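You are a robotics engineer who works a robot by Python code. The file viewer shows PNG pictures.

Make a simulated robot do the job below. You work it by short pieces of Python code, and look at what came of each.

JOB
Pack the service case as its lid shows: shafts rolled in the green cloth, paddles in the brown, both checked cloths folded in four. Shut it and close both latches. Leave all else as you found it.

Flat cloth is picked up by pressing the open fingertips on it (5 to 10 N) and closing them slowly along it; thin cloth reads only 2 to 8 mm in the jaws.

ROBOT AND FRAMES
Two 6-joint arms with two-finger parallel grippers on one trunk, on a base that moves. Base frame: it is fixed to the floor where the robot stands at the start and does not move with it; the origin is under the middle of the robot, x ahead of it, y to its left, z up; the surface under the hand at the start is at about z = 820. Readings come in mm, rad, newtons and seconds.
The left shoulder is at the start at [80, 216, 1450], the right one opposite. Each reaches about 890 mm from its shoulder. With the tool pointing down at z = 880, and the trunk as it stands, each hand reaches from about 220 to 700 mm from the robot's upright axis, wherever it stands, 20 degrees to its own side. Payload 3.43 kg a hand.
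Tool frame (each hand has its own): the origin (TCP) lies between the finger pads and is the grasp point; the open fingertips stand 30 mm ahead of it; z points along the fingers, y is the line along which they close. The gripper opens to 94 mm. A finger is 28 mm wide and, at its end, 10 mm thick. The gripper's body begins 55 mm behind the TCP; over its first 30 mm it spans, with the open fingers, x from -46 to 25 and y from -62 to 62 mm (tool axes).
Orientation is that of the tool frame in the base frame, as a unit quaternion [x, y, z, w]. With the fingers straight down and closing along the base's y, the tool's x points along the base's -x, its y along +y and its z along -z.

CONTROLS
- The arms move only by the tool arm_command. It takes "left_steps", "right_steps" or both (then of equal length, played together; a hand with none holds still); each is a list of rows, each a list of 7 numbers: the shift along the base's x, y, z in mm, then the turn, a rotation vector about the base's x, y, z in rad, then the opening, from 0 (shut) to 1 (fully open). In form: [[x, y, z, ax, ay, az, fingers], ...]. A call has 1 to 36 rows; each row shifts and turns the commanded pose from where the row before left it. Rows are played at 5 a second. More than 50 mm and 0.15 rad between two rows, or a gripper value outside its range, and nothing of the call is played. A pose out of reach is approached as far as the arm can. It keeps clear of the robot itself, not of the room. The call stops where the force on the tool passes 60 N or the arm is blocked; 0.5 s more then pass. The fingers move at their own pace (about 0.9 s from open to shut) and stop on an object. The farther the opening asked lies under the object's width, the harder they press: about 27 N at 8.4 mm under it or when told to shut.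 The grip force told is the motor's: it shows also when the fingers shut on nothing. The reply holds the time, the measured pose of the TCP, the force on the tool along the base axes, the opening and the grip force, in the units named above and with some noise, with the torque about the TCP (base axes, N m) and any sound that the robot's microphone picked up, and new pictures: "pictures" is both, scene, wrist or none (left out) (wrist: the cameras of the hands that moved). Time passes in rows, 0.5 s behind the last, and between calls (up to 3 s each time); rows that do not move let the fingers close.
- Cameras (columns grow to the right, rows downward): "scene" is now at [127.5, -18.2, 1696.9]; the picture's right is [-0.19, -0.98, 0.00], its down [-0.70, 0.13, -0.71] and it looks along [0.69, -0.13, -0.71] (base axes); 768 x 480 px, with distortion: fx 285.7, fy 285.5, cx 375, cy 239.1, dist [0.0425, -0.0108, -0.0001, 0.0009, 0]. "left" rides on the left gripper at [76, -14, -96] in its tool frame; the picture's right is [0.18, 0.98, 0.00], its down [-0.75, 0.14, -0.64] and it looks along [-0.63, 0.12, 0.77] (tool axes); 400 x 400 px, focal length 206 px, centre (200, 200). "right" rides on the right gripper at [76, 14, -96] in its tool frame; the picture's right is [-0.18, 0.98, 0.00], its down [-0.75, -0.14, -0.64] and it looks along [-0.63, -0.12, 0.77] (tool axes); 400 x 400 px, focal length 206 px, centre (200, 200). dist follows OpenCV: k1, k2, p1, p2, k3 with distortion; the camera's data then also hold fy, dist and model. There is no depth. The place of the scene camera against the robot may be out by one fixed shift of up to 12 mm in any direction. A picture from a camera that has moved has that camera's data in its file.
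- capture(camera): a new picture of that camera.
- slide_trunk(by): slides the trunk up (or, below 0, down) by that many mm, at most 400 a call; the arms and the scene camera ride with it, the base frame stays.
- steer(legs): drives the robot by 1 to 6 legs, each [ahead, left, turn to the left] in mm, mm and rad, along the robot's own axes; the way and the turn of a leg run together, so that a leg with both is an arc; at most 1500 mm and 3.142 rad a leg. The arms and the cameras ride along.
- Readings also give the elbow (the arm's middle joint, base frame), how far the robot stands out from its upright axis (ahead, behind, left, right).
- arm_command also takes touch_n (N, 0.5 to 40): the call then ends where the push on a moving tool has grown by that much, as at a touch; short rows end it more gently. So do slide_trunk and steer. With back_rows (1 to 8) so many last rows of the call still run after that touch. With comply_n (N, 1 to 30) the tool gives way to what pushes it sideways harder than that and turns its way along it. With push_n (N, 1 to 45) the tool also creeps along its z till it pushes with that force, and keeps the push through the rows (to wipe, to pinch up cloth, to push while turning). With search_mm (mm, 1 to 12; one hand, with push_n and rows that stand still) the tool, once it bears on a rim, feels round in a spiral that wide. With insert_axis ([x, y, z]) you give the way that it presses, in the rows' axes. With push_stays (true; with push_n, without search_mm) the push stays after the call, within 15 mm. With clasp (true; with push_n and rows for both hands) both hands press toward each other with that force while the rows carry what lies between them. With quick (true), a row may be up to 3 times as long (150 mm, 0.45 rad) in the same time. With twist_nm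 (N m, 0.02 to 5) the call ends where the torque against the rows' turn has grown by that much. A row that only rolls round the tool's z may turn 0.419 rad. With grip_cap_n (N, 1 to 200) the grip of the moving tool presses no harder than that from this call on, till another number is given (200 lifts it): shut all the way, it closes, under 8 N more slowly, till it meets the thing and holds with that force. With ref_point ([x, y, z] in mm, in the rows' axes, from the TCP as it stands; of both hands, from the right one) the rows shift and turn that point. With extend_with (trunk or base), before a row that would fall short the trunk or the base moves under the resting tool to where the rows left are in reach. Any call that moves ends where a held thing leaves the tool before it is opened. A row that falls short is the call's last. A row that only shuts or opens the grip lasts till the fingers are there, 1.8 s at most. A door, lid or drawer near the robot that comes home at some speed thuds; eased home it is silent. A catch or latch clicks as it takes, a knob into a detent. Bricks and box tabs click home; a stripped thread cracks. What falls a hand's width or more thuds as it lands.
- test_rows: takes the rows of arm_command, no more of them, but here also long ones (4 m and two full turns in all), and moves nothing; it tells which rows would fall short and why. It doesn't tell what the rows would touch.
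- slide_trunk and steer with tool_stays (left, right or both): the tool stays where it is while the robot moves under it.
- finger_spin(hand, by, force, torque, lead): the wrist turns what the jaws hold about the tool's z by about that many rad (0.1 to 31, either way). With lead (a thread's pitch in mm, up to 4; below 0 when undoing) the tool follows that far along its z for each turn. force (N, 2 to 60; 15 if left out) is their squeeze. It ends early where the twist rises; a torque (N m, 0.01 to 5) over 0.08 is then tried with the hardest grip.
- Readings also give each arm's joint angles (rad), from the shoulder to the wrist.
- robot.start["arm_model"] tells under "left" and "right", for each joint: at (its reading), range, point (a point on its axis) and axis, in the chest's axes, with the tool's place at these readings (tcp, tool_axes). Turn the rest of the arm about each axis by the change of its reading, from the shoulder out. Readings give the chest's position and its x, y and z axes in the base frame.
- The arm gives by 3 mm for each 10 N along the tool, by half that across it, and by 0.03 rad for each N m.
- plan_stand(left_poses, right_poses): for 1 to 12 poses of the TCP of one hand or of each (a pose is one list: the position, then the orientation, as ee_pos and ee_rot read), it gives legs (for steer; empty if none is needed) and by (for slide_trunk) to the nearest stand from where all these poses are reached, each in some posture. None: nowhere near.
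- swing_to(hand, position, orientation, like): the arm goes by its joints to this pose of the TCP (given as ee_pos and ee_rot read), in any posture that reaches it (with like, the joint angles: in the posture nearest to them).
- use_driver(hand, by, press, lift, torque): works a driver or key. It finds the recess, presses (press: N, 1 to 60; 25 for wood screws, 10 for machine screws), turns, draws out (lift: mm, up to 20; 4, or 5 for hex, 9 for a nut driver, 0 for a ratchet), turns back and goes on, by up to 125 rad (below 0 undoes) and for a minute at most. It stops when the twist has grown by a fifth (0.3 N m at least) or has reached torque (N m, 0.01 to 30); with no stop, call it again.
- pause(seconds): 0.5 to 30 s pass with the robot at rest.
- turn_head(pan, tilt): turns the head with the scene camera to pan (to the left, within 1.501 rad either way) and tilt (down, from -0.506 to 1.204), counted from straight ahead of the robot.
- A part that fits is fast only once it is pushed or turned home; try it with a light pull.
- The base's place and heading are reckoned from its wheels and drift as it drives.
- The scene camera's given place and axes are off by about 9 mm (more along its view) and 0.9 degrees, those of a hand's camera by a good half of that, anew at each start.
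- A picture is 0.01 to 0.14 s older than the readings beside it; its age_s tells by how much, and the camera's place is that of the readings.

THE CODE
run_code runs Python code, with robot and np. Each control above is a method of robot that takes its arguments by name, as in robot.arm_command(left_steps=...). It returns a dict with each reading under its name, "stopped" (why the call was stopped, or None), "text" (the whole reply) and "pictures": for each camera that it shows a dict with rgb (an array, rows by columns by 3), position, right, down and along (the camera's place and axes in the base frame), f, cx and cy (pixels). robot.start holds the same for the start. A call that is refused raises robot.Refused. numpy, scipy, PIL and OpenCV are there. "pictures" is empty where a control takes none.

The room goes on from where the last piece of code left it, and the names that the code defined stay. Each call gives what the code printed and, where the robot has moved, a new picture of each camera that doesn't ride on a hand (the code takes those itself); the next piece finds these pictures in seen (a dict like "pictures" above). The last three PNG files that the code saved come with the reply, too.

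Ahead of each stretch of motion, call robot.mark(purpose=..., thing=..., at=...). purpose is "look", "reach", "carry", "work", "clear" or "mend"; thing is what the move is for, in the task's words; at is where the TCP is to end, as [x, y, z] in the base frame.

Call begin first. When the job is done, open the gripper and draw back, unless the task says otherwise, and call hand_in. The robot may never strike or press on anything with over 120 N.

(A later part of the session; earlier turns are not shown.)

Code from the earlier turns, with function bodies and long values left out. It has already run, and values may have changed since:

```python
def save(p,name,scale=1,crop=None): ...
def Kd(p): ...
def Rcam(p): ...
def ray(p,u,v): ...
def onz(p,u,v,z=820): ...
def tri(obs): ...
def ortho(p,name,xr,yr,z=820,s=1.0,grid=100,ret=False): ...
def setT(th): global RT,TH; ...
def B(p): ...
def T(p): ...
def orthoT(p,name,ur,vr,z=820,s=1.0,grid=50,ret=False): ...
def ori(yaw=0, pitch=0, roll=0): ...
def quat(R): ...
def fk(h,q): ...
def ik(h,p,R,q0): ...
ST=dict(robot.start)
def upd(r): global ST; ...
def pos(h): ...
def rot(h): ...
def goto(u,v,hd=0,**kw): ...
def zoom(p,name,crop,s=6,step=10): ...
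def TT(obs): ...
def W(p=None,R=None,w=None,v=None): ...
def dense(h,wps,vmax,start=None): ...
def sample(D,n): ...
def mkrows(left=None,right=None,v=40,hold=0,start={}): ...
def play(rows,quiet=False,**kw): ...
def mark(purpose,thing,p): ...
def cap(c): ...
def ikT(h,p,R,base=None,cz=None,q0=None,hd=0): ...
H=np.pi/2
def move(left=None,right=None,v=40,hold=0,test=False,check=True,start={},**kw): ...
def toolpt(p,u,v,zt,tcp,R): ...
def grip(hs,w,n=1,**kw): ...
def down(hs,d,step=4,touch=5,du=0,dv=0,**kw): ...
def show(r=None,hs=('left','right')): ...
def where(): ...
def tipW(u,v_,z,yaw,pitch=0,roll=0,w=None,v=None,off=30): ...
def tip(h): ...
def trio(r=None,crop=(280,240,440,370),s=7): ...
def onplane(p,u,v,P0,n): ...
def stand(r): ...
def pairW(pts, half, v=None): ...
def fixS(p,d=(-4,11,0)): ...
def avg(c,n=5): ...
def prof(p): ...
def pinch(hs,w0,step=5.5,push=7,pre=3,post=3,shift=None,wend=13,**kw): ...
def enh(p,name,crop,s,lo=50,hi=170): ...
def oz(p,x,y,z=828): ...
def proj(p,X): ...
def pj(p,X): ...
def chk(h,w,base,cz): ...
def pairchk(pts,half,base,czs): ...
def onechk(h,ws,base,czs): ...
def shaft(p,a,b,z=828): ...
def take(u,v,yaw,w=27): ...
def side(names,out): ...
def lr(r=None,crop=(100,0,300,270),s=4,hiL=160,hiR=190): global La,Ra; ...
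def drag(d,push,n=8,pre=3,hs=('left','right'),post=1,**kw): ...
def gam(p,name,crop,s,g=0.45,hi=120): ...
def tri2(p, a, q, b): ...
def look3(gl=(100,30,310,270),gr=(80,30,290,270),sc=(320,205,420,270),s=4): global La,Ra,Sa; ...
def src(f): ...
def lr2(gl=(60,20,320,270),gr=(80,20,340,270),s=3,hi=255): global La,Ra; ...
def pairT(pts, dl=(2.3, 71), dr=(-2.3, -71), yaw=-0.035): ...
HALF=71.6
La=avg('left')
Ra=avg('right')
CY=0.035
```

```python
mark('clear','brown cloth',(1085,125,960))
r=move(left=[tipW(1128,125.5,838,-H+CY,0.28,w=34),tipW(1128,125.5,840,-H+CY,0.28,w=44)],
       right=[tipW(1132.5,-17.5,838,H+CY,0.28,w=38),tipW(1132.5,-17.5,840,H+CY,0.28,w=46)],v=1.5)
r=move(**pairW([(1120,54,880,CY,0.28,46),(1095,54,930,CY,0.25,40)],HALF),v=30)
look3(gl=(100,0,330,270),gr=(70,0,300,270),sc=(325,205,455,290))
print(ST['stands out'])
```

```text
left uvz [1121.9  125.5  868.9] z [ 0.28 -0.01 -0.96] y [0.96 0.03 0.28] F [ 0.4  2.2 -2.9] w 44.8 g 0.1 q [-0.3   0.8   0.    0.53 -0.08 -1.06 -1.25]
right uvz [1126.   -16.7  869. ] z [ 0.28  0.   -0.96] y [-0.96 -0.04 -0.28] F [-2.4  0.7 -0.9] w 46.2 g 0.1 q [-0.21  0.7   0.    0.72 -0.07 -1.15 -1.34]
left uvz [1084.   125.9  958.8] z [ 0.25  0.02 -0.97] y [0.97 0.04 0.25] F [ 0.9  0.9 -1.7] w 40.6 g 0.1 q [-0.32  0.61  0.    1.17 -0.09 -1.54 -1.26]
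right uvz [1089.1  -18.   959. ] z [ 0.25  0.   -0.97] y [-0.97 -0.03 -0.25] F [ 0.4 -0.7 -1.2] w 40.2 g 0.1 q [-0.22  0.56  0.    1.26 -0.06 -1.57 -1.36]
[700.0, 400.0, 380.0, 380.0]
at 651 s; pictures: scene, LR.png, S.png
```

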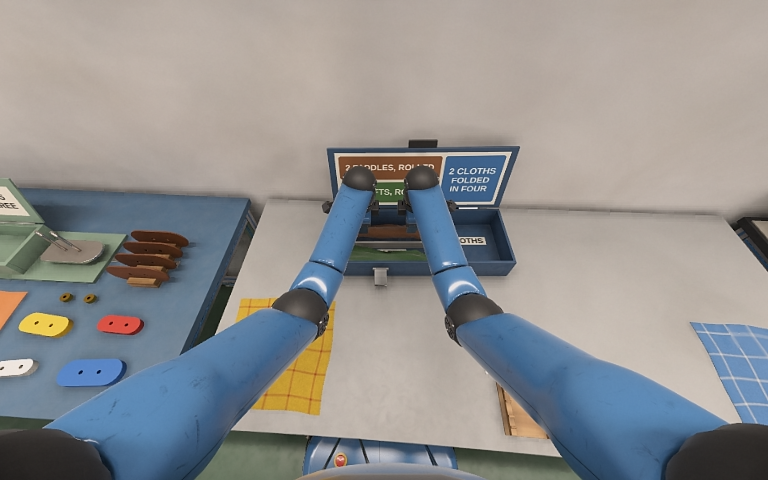

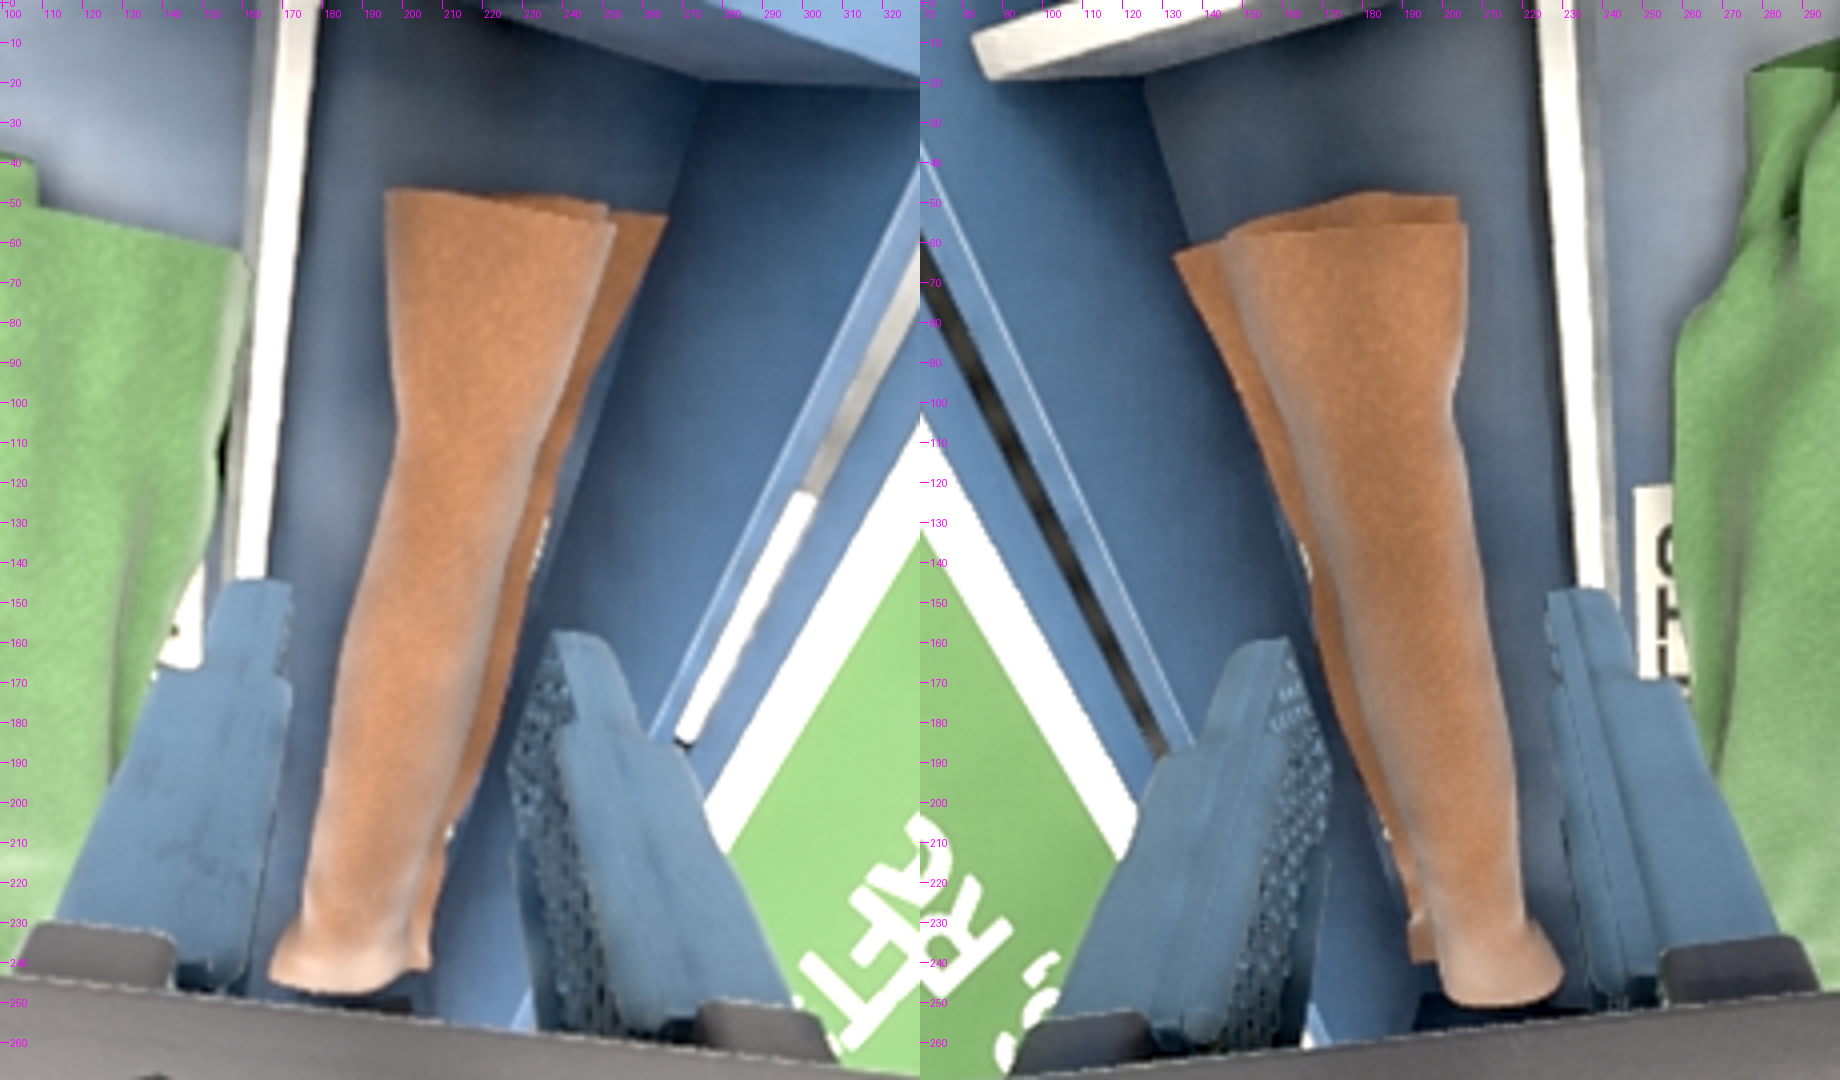

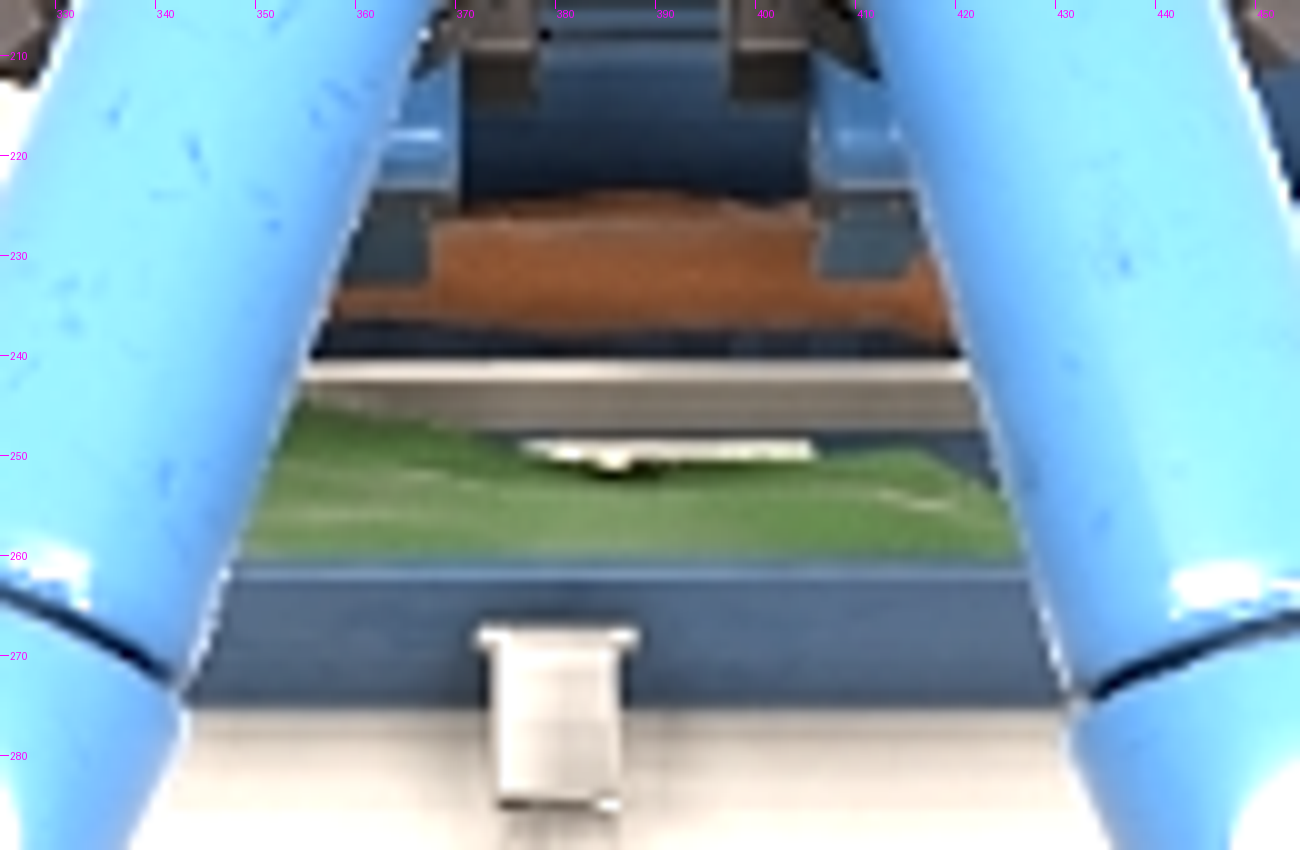

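```python
mark('reach','checked cloths',(732,450,900))
r=move(left=[tipW(990,170,935,-H+0.04,0.2,w=32),tipW(852,285,915,-H+0.04,0.2,w=30)],
       right=[tipW(995,-55,935,H+0.04,0.2,w=32),tipW(868,-140,915,H+0.04,0.2,w=30)],v=120)
r=goto(292,345,0.0)
where(); show()
Sa=avg('scene');Sf=fixS(Sa)
orthoT(Sf,'S.png',(520,960),(130,590),z=822,s=2.5)
```

```text
left uvz [846.5 284.9 944.8] z [ 0.19 -0.   -0.98] y [0.98 0.04 0.19] F [ 0.8  1.9 -2.3] w 31.8 g 0.0 q [-0.   -0.07  0.    2.11  0.01 -1.84 -1.56]
right uvz [ 862.1 -139.7  944.8] z [ 0.2   0.01 -0.98] y [-0.98 -0.04 -0.2 ] F [ 1.   1.3 -1.3] w 31.5 g 0.0 q [-0.01 -0.08  0.    2.11 -0.   -1.84 -1.56]
base [290. 348.] 0.001 chest z 1400.5 t 656.2
left uvz [723.2 562.  944.6] z [ 0.19 -0.01 -0.98] y [0.98 0.   0.19] F [-0.9  1.1 -1.8] w 31.8 g 0.0 q [-0.   -0.07  0.    2.11  0.01 -1.84 -1.56]
right uvz [722.3 137.6 945.1] z [ 0.2  -0.   -0.98] y [-0.98  0.   -0.2 ] F [ 1.4  0.5 -1.8] w 31.5 g 0.1 q [-0.01 -0.08  0.    2.11 -0.   -1.84 -1.56]
at 656 s; pictures: scene, S.png
```

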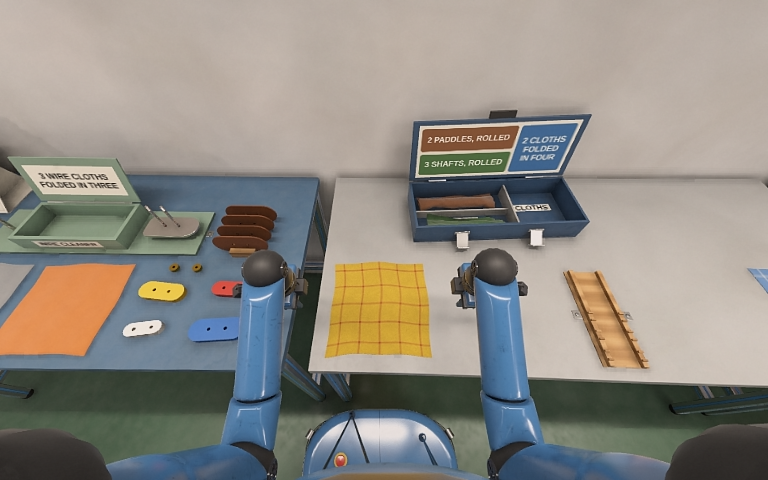

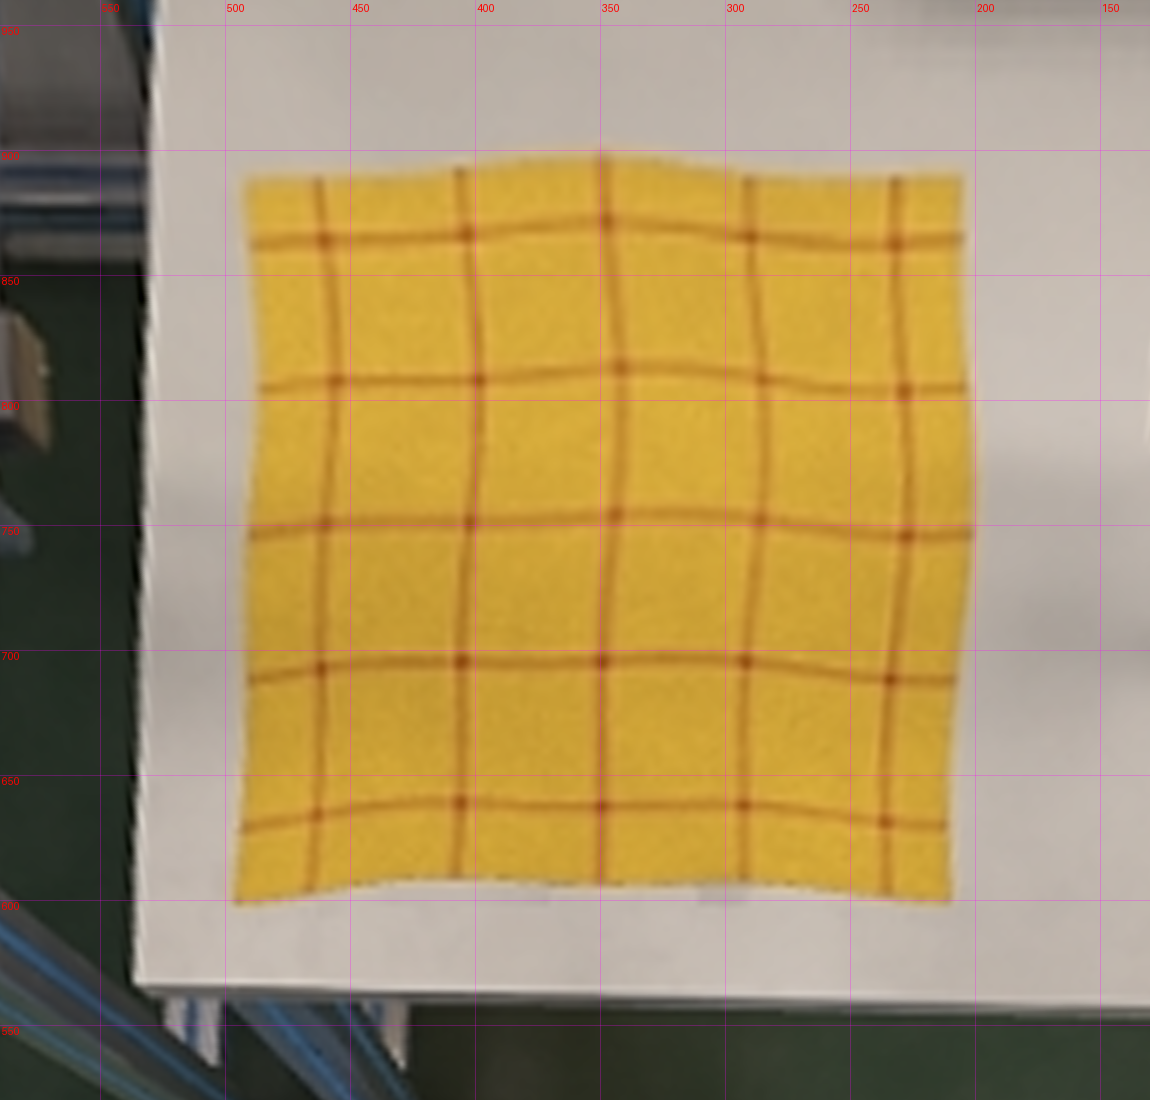

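```python
r=move(left=[tipW(745,470,880,-H,0.06,w=30),tipW(748,442,855,-H,0,w=30)],
       right=[tipW(744,222,880,H,0.06,w=30),tipW(747,250,855,H,0,w=30)],v=70)
La=avg('left');Ra=avg('right')
orthoT(La,'L.png',(590,910),(320,530),z=822.5,s=3,grid=20)
orthoT(Ra,'R.png',(590,910),(160,370),z=822.5,s=3,grid=20)
side(['L.png','R.png'],'LR.png')
```

```text
left uvz [748.3 440.5 885.2] z [ 0.    0.01 -1.  ] y [1. 0. 0.] F [ 0.9  2.1 -2.2] w 31.8 g 0.0 q [-0.32  0.12  0.    1.71 -0.   -1.83 -1.25]
right uvz [747.  249.5 884.5] z [ 0. -0. -1.] y [-1.  0. -0.] F [2.2 0.6 1.1] w 31.5 g 0.0 q [-0.3   0.1   0.    1.73 -0.   -1.83 -1.27]
at 657 s; pictures: scene, LR.png
```

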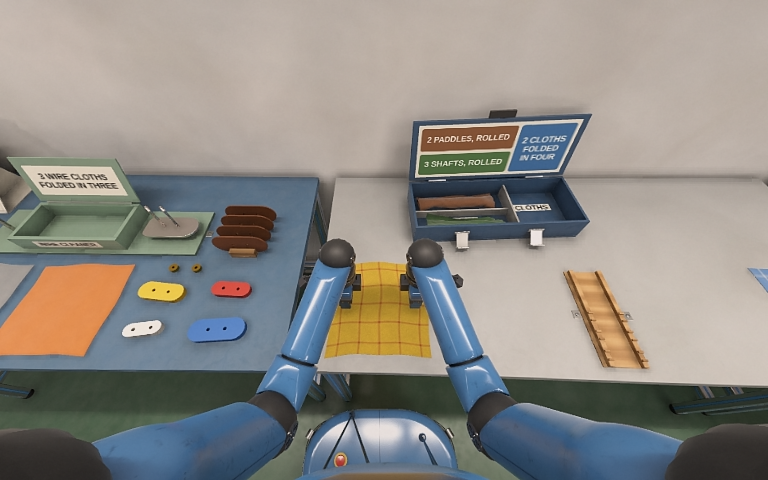

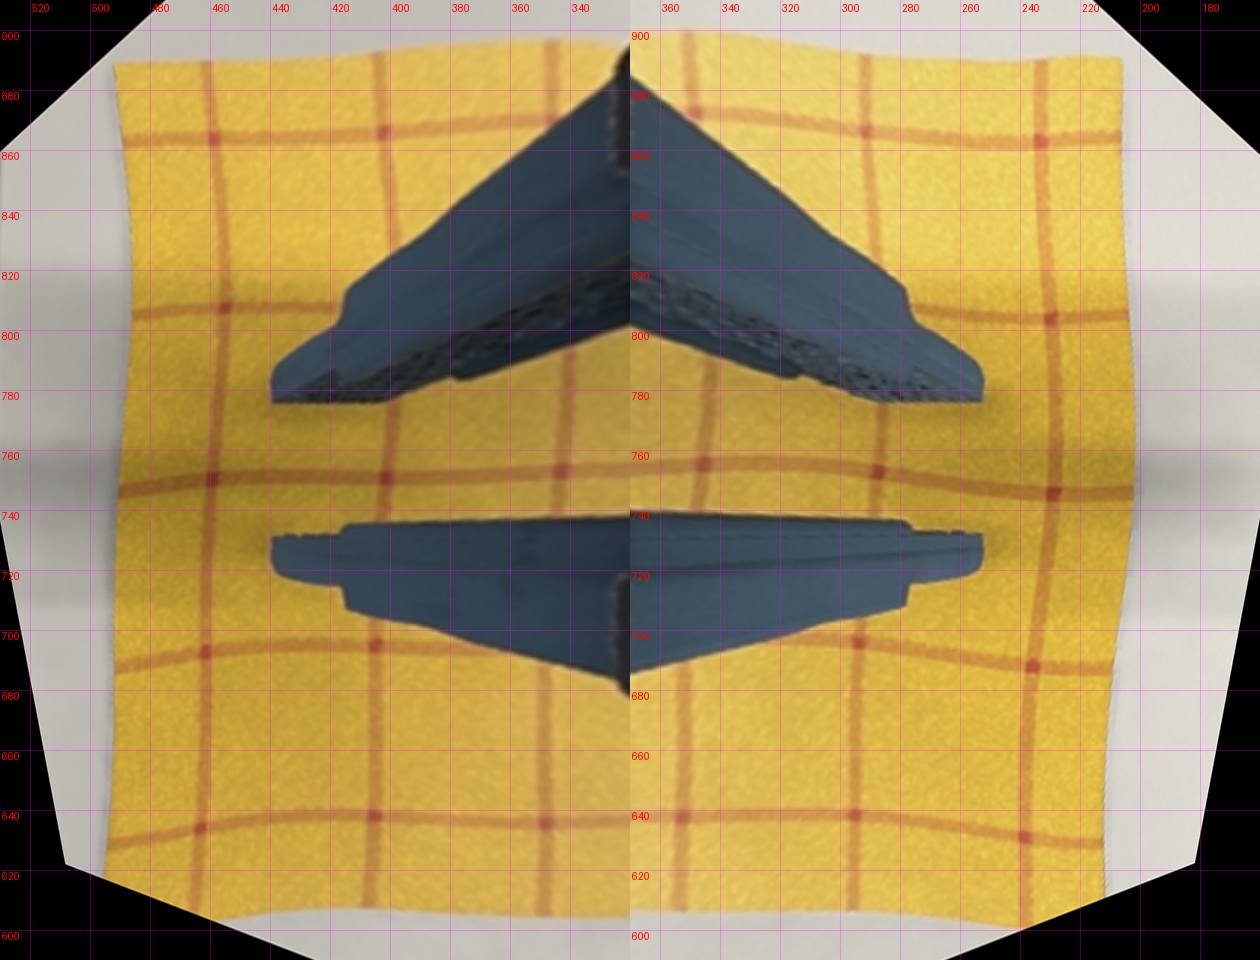

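```python
r=move(left=[tipW(747,441,826,-H,w=31.5)],right=[tipW(745,250,826,H,w=31.5)],v=25)
mark('work','checked cloths',(890,441,858))
r=pinch(('left','right'),31.5,push=6.5,wend=14,post=0)
r=grip(('left','right'),0,1)
tl,tr=tip('left'),tip('right');print(np.round(tl,1),np.round(tr,1))
r=move(left=[tipW(747,441,870,-H,0.05)],right=[tipW(745,250,870,H,0.05)],v=25)
lr2(gl=(50,20,350,270),gr=(50,20,350,270))
```

```text
left uvz [747.  441.4 855.5] z [ 0.  0. -1.] y [1. 0. 0.] F [ 1.3  0.1 -2. ] w 31.8 g 0.1 q [-0.32  0.1   0.    1.63  0.   -1.74 -1.25]
right uvz [744.7 249.3 856.1] z [ 0.  0. -1.] y [-1.  0. -0.] F [1.5 1.  0.2] w 31.5 g 0.0 q [-0.3   0.09  0.    1.65  0.   -1.74 -1.27]
left uvz [747.2 441.2 851.6] z [ 0. -0. -1.] y [1. 0. 0.] F [2.1 0.6 5.4] w 13.3 g 0.4 q [-0.32  0.11  0.    1.62  0.   -1.72 -1.25]
right uvz [745.  249.7 851.5] z [ 0.  0. -1.] y [-1.  0. -0.] F [-1.5 -0.9  7.3] w 13.6 g 1.1 q [-0.3   0.1   0.    1.63  0.   -1.73 -1.27]
left uvz [747.5 441.7 851.5] z [ 0.   -0.01 -1.  ] y [1. 0. 0.] F [1.9 0.3 6.5] w 2.4 g 4.6 q [-0.31  0.11  0.    1.62  0.01 -1.72 -1.25]
right uvz [745.3 250.  851.5] z [-0.  0. -1.] y [-1.  0.  0.] F [ 0.5 -0.5  6.5] w 2.1 g 27.5 q [-0.3   0.1   0.    1.63  0.   -1.73 -1.27]
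[747.5 441.4 821.5] [745.2 250.1 821.5]
left uvz [744.5 441.2 896.2] z [ 0.05  0.   -1.  ] y [1.   0.   0.05] F [ 1.9  1.9 -0.6] w 2.4 g 5.3 q [-0.33  0.09  0.    1.79 -0.02 -1.83 -1.24]
right uvz [743.1 249.5 896.7] z [ 0.05 -0.01 -1.  ] y [-1.    0.   -0.05] F [ 1.7  0.5 -0.5] w 2.1 g 27.3 q [-0.31  0.08  0.    1.8  -0.02 -1.83 -1.26]
at 667 s; pictures: scene, LR.png
```

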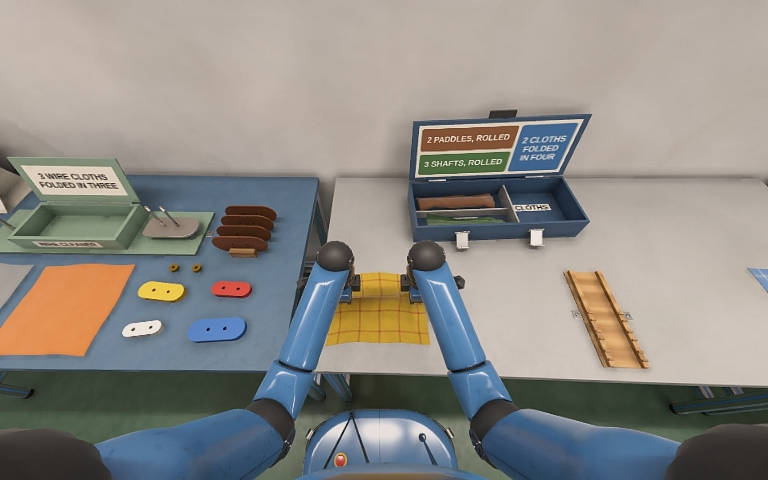

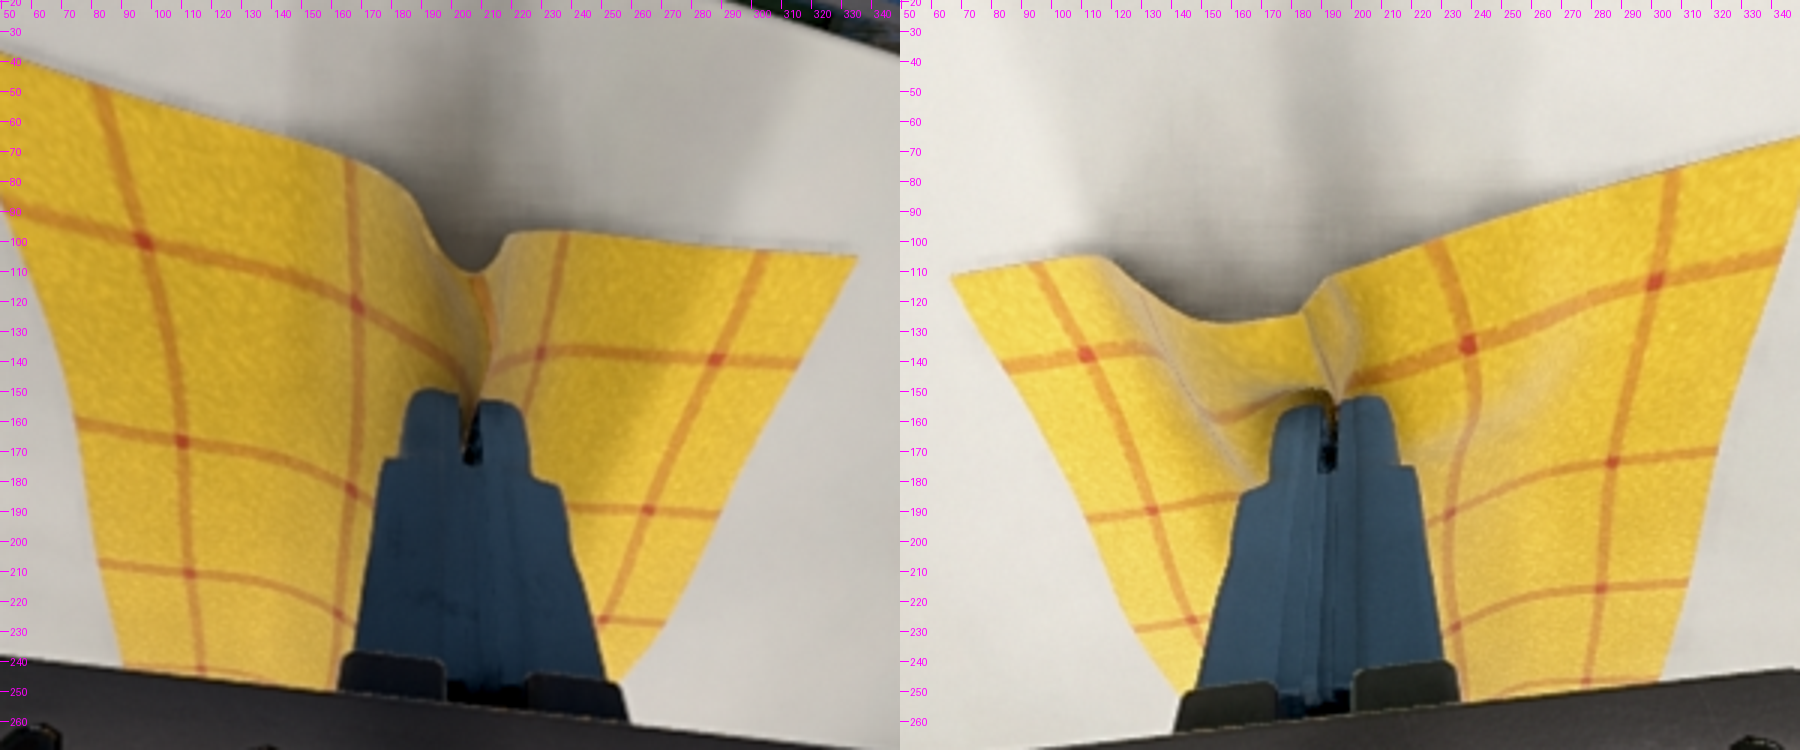

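```python
r=move(left=[tipW(747,442,930,-H,0.18),tipW(747,442,968,-H,0.3)],right=[tipW(745,249,930,H,0.18),tipW(745,249,968,H,0.3)],v=30)
La=cap('left');Ra=cap('right');Sa=cap('scene')
gam(La,'L.png',(80,20,300,270),3,0.8,255);gam(Ra,'R.png',(100,20,320,270),3,0.8,255);side(['L.png','R.png'],'LR.png')
enh(Sa,'S.png',(310,255,450,340),8,0,255)
```

```text
left uvz [738.2 442.  997.5] z [ 0.3   0.   -0.96] y [ 0.96 -0.    0.3 ] F [-0.3 -0.1 -3.2] w 2.4 g 5.3 q [-0.38  0.03  0.    2.16 -0.12 -1.91 -1.25]
right uvz [735.6 249.4 996.7] z [ 0.3   0.01 -0.95] y [-0.95  0.   -0.3 ] F [ 0.7  2.1 -1.5] w 2.1 g 26.5 q [-0.36  0.01  0.    2.17 -0.11 -1.9  -1.26]
at 669 s; pictures: scene, LR.png, S.png
```

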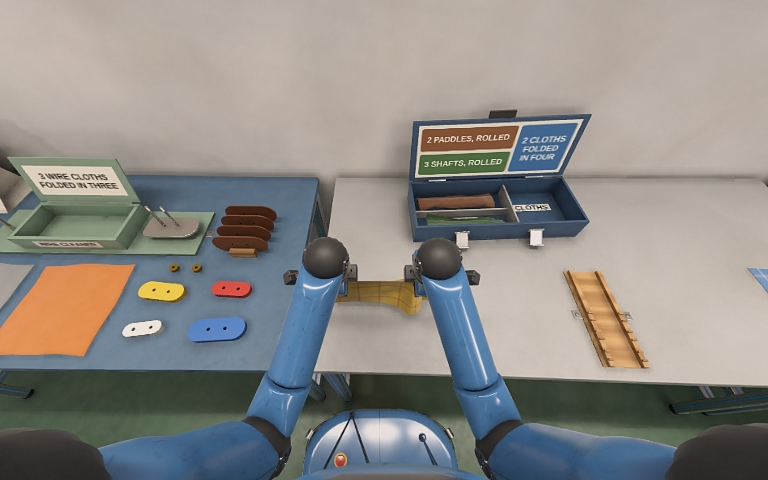

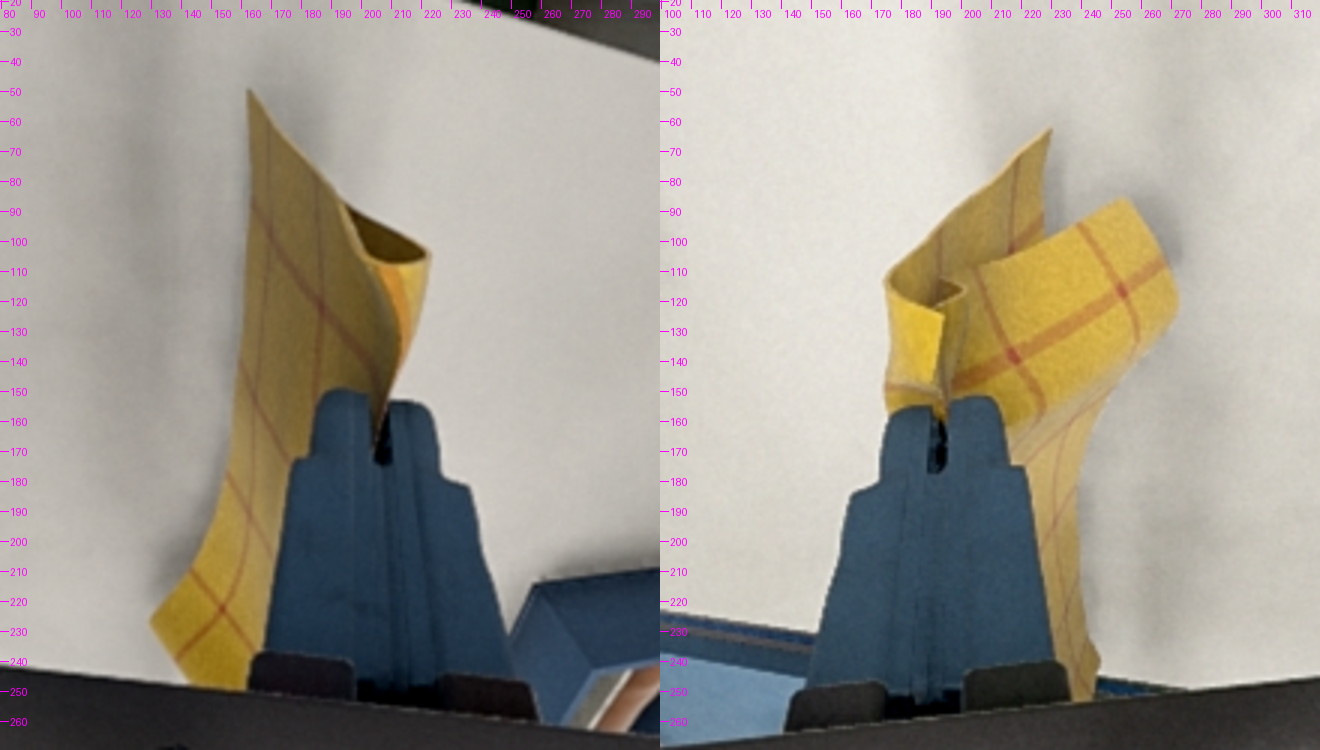

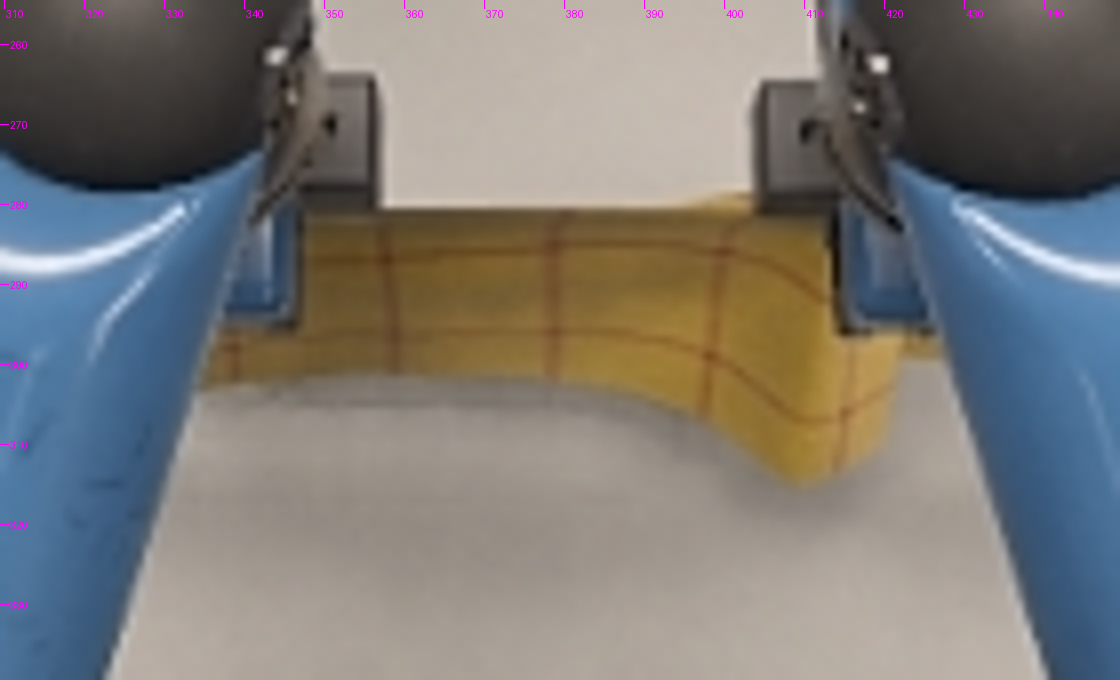

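```python
r=move(left=[tipW(768,442,952,-H,0.26),tipW(830,442,890,-H,0.12),tipW(882,442,842,-H,0.0),tipW(900,442,828,-H,0.0)],
       right=[tipW(766,249,952,H,0.26),tipW(828,249,890,H,0.12),tipW(880,249,842,H,0.0),tipW(898,249,828,H,0.0)],v=30)
lr2(gl=(0,20,300,270),gr=(100,20,400,270))
Sa=avg('scene');enh(Sa,'S.png',(310,235,450,320),8,0,255)
```

```text
left uvz [900.7 441.5 857.3] z [-0.  0. -1.] y [ 1. -0. -0.] F [-1.3  2.6 -0.2] w 2.4 g 5.4 q [-0.23  0.57  0.    0.95 -0.   -1.52 -1.34]
right uvz [899.  248.3 858.6] z [ 0.  0. -1.] y [-1. -0. -0.] F [0.4 2.  0.1] w 2.1 g 27.3 q [-0.21  0.55  0.    0.98  0.   -1.53 -1.36]
at 673 s; pictures: scene, LR.png, S.png
```

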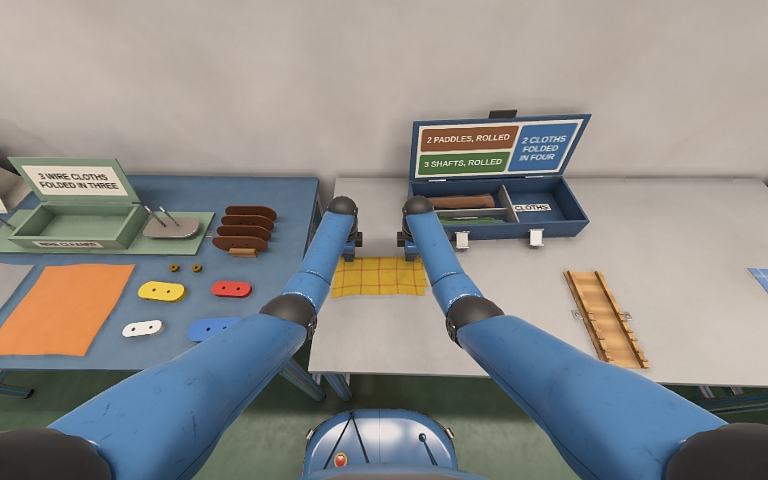

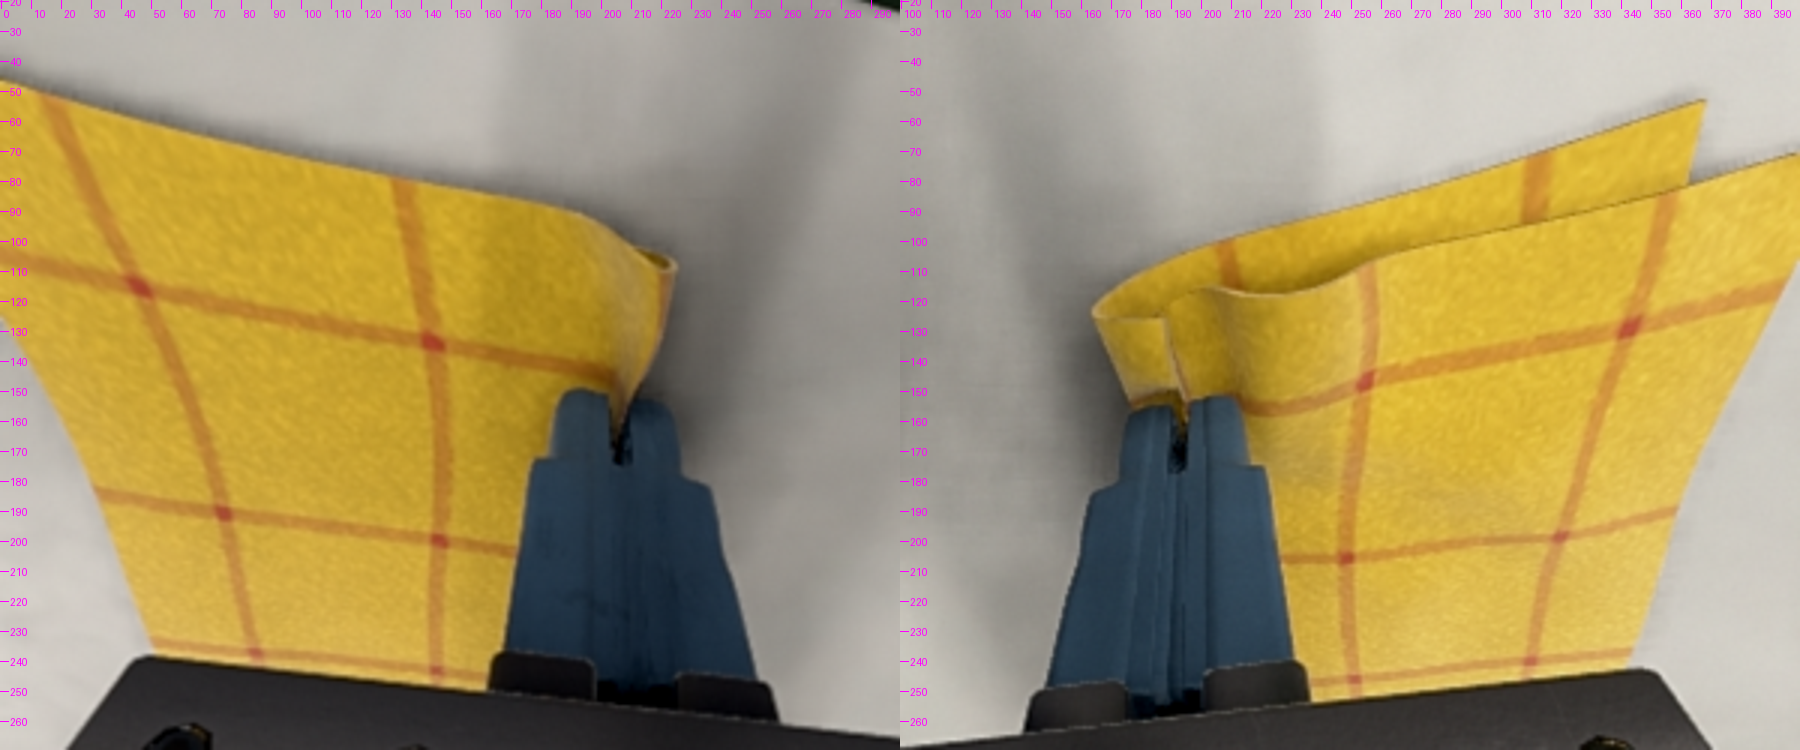

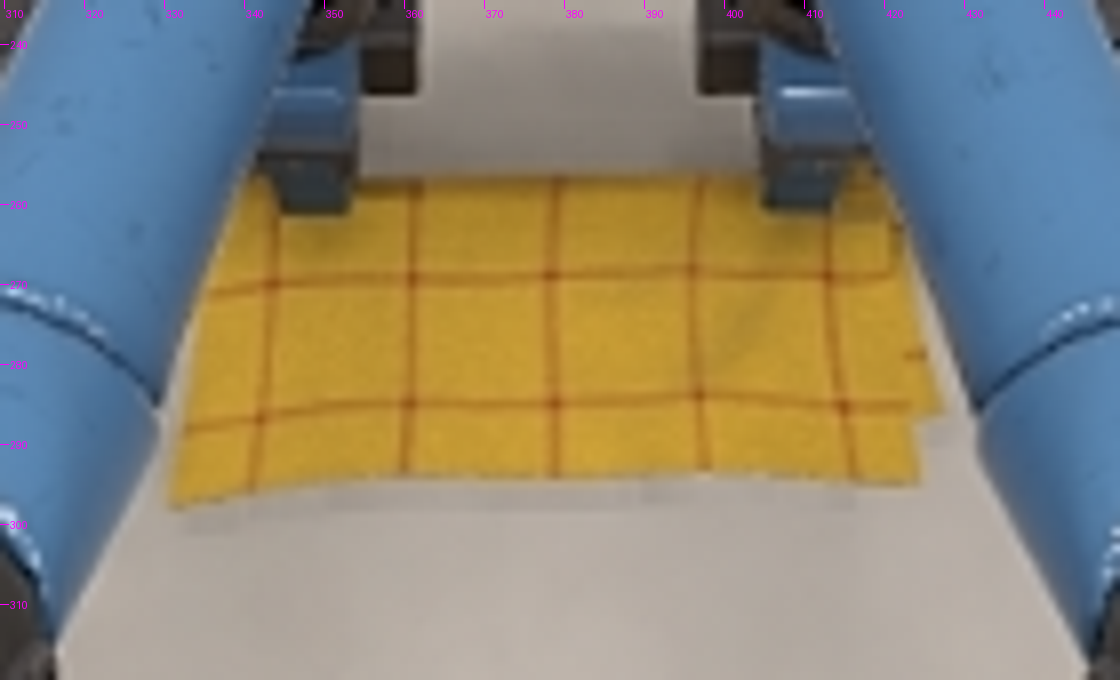

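```python
r=move(left=[tipW(907,442,828,-H,0,w=14),tipW(915,442,828,-H,0,w=22)],
       right=[tipW(905,249,828,H,0,w=14),tipW(913,249,828,H,0,w=22)],v=6)
r=move(left=[tipW(912,442,860,-H,0,w=24)],right=[tipW(910,251,860,H,0,w=24)],v=30)
La=avg('left');Ra=avg('right');Sa=avg('scene')
orthoT(La,'L.png',(760,950),(320,530),z=823,s=4,grid=20)
orthoT(Ra,'R.png',(760,950),(160,370),z=823,s=4,grid=20)
side(['L.png','R.png'],'LR.png')
orthoT(fixS(Sa),'S.png',(760,950),(160,530),z=823,s=3,grid=20)
```

```text
left uvz [914.3 442.3 858.1] z [ 0.01  0.   -1.  ] y [ 1.   -0.    0.01] F [ 0.4  1.4 -1.4] w 23.1 g 0.0 q [-0.22  0.62  0.    0.86 -0.   -1.48 -1.35]
right uvz [912.4 249.3 857.5] z [ 0.   -0.01 -1.  ] y [-1. -0. -0.] F [ 0.8  0.5 -1.4] w 22.0 g 0.0 q [-0.21  0.61  0.    0.88 -0.   -1.49 -1.36]
left uvz [912.5 441.8 889.6] z [-0.  0. -1.] y [ 1. -0. -0.] F [ 1.8  2.8 -2. ] w 23.1 g 0.0 q [-0.22  0.6   0.    1.   -0.   -1.6  -1.35]
right uvz [910.1 251.  889.1] z [ 0.  0. -1.] y [-1.    0.01 -0.  ] F [ 1.1 -0.  -0.8] w 22.0 g 0.0 q [-0.21  0.58  0.    1.03  0.   -1.61 -1.35]
at 675 s; pictures: scene, LR.png, S.png
```

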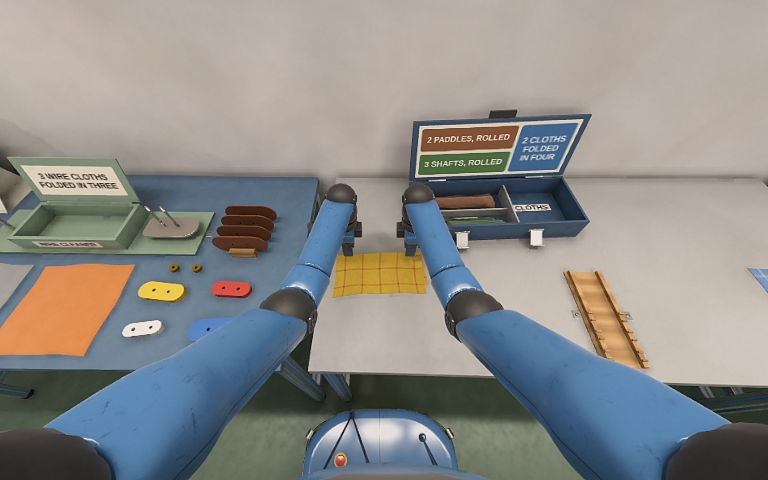

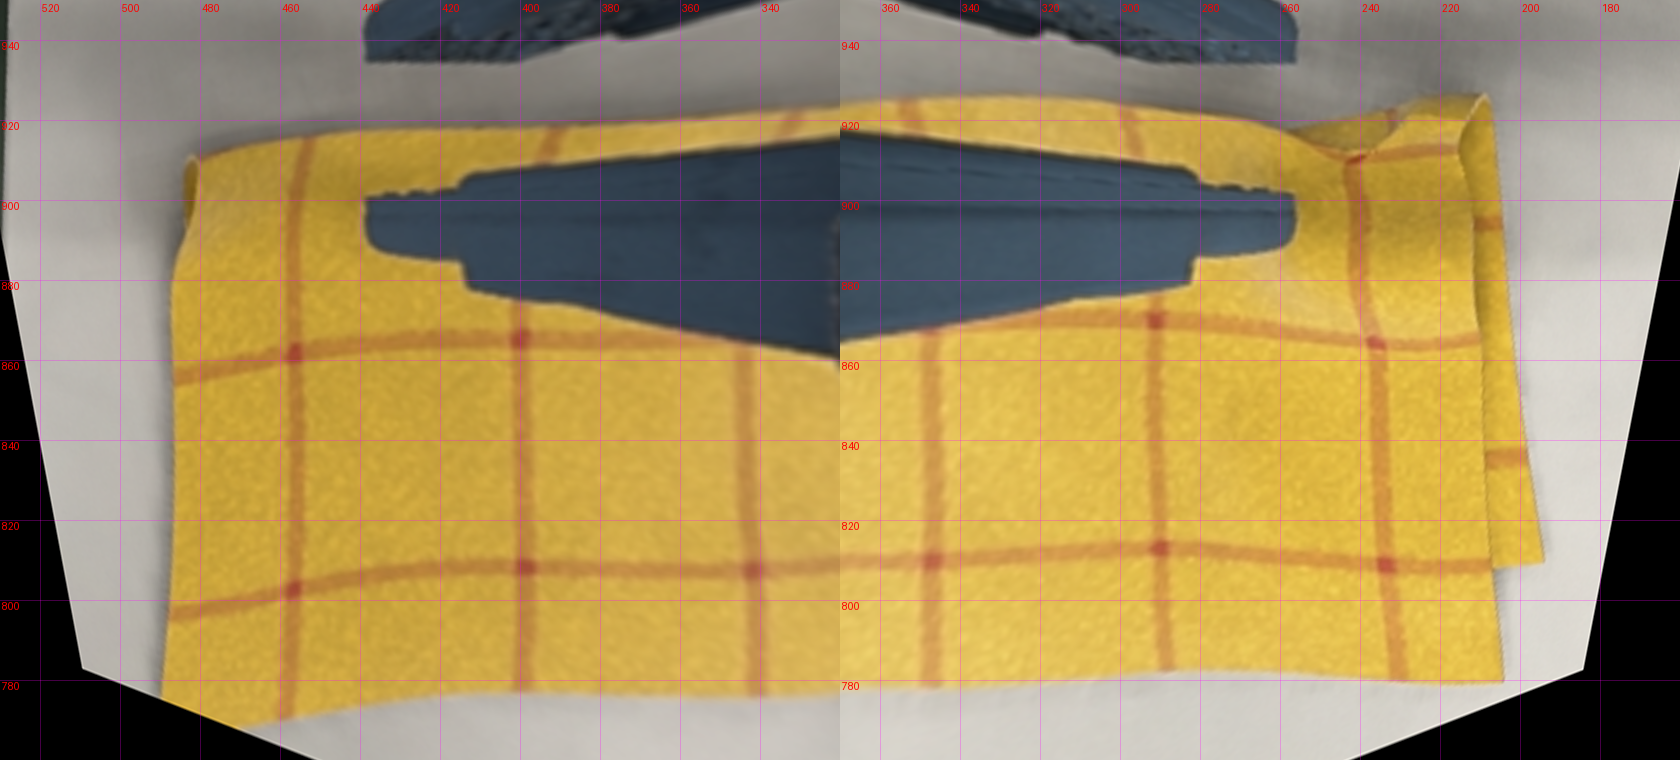

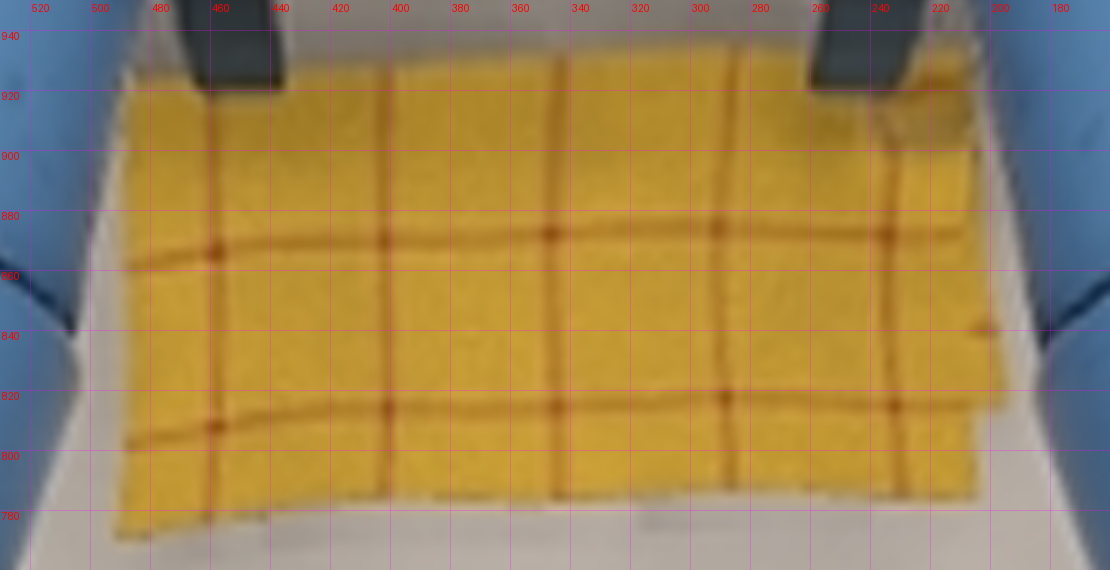

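```python
mark('reach','checked cloths',(850,345,853))
r=move(left=[tipW(860,490,890,-H,0.08,w=24),tipW(735,560,915,-H,0.2,w=30)],
       right=[tipW(885,275,878,H*0.6,0,w=30),tipW(850,340,862,0,0,w=36)],v=70)
Ra=avg('right');Sa=avg('scene')
orthoT(Ra,'R.png',(740,960),(170,520),z=823,s=3,grid=20)
```

```text
left uvz [729.4 560.7 944.6] z [ 0.2  -0.01 -0.98] y [0.98 0.01 0.2 ] F [ 1.4 -1.6 -3.2] w 29.0 g 0.1 q [-0.01 -0.06  0.    2.09  0.   -1.84 -1.56]
right uvz [850.4 340.  892.6] z [ 0. -0. -1.] y [ 0.  1. -0.] F [3.5 0.8 2.2] w 34.3 g 0.0 q [-0.41  0.48  0.    1.21  0.   -1.69  0.41]
at 679 s; pictures: scene, R.png
```

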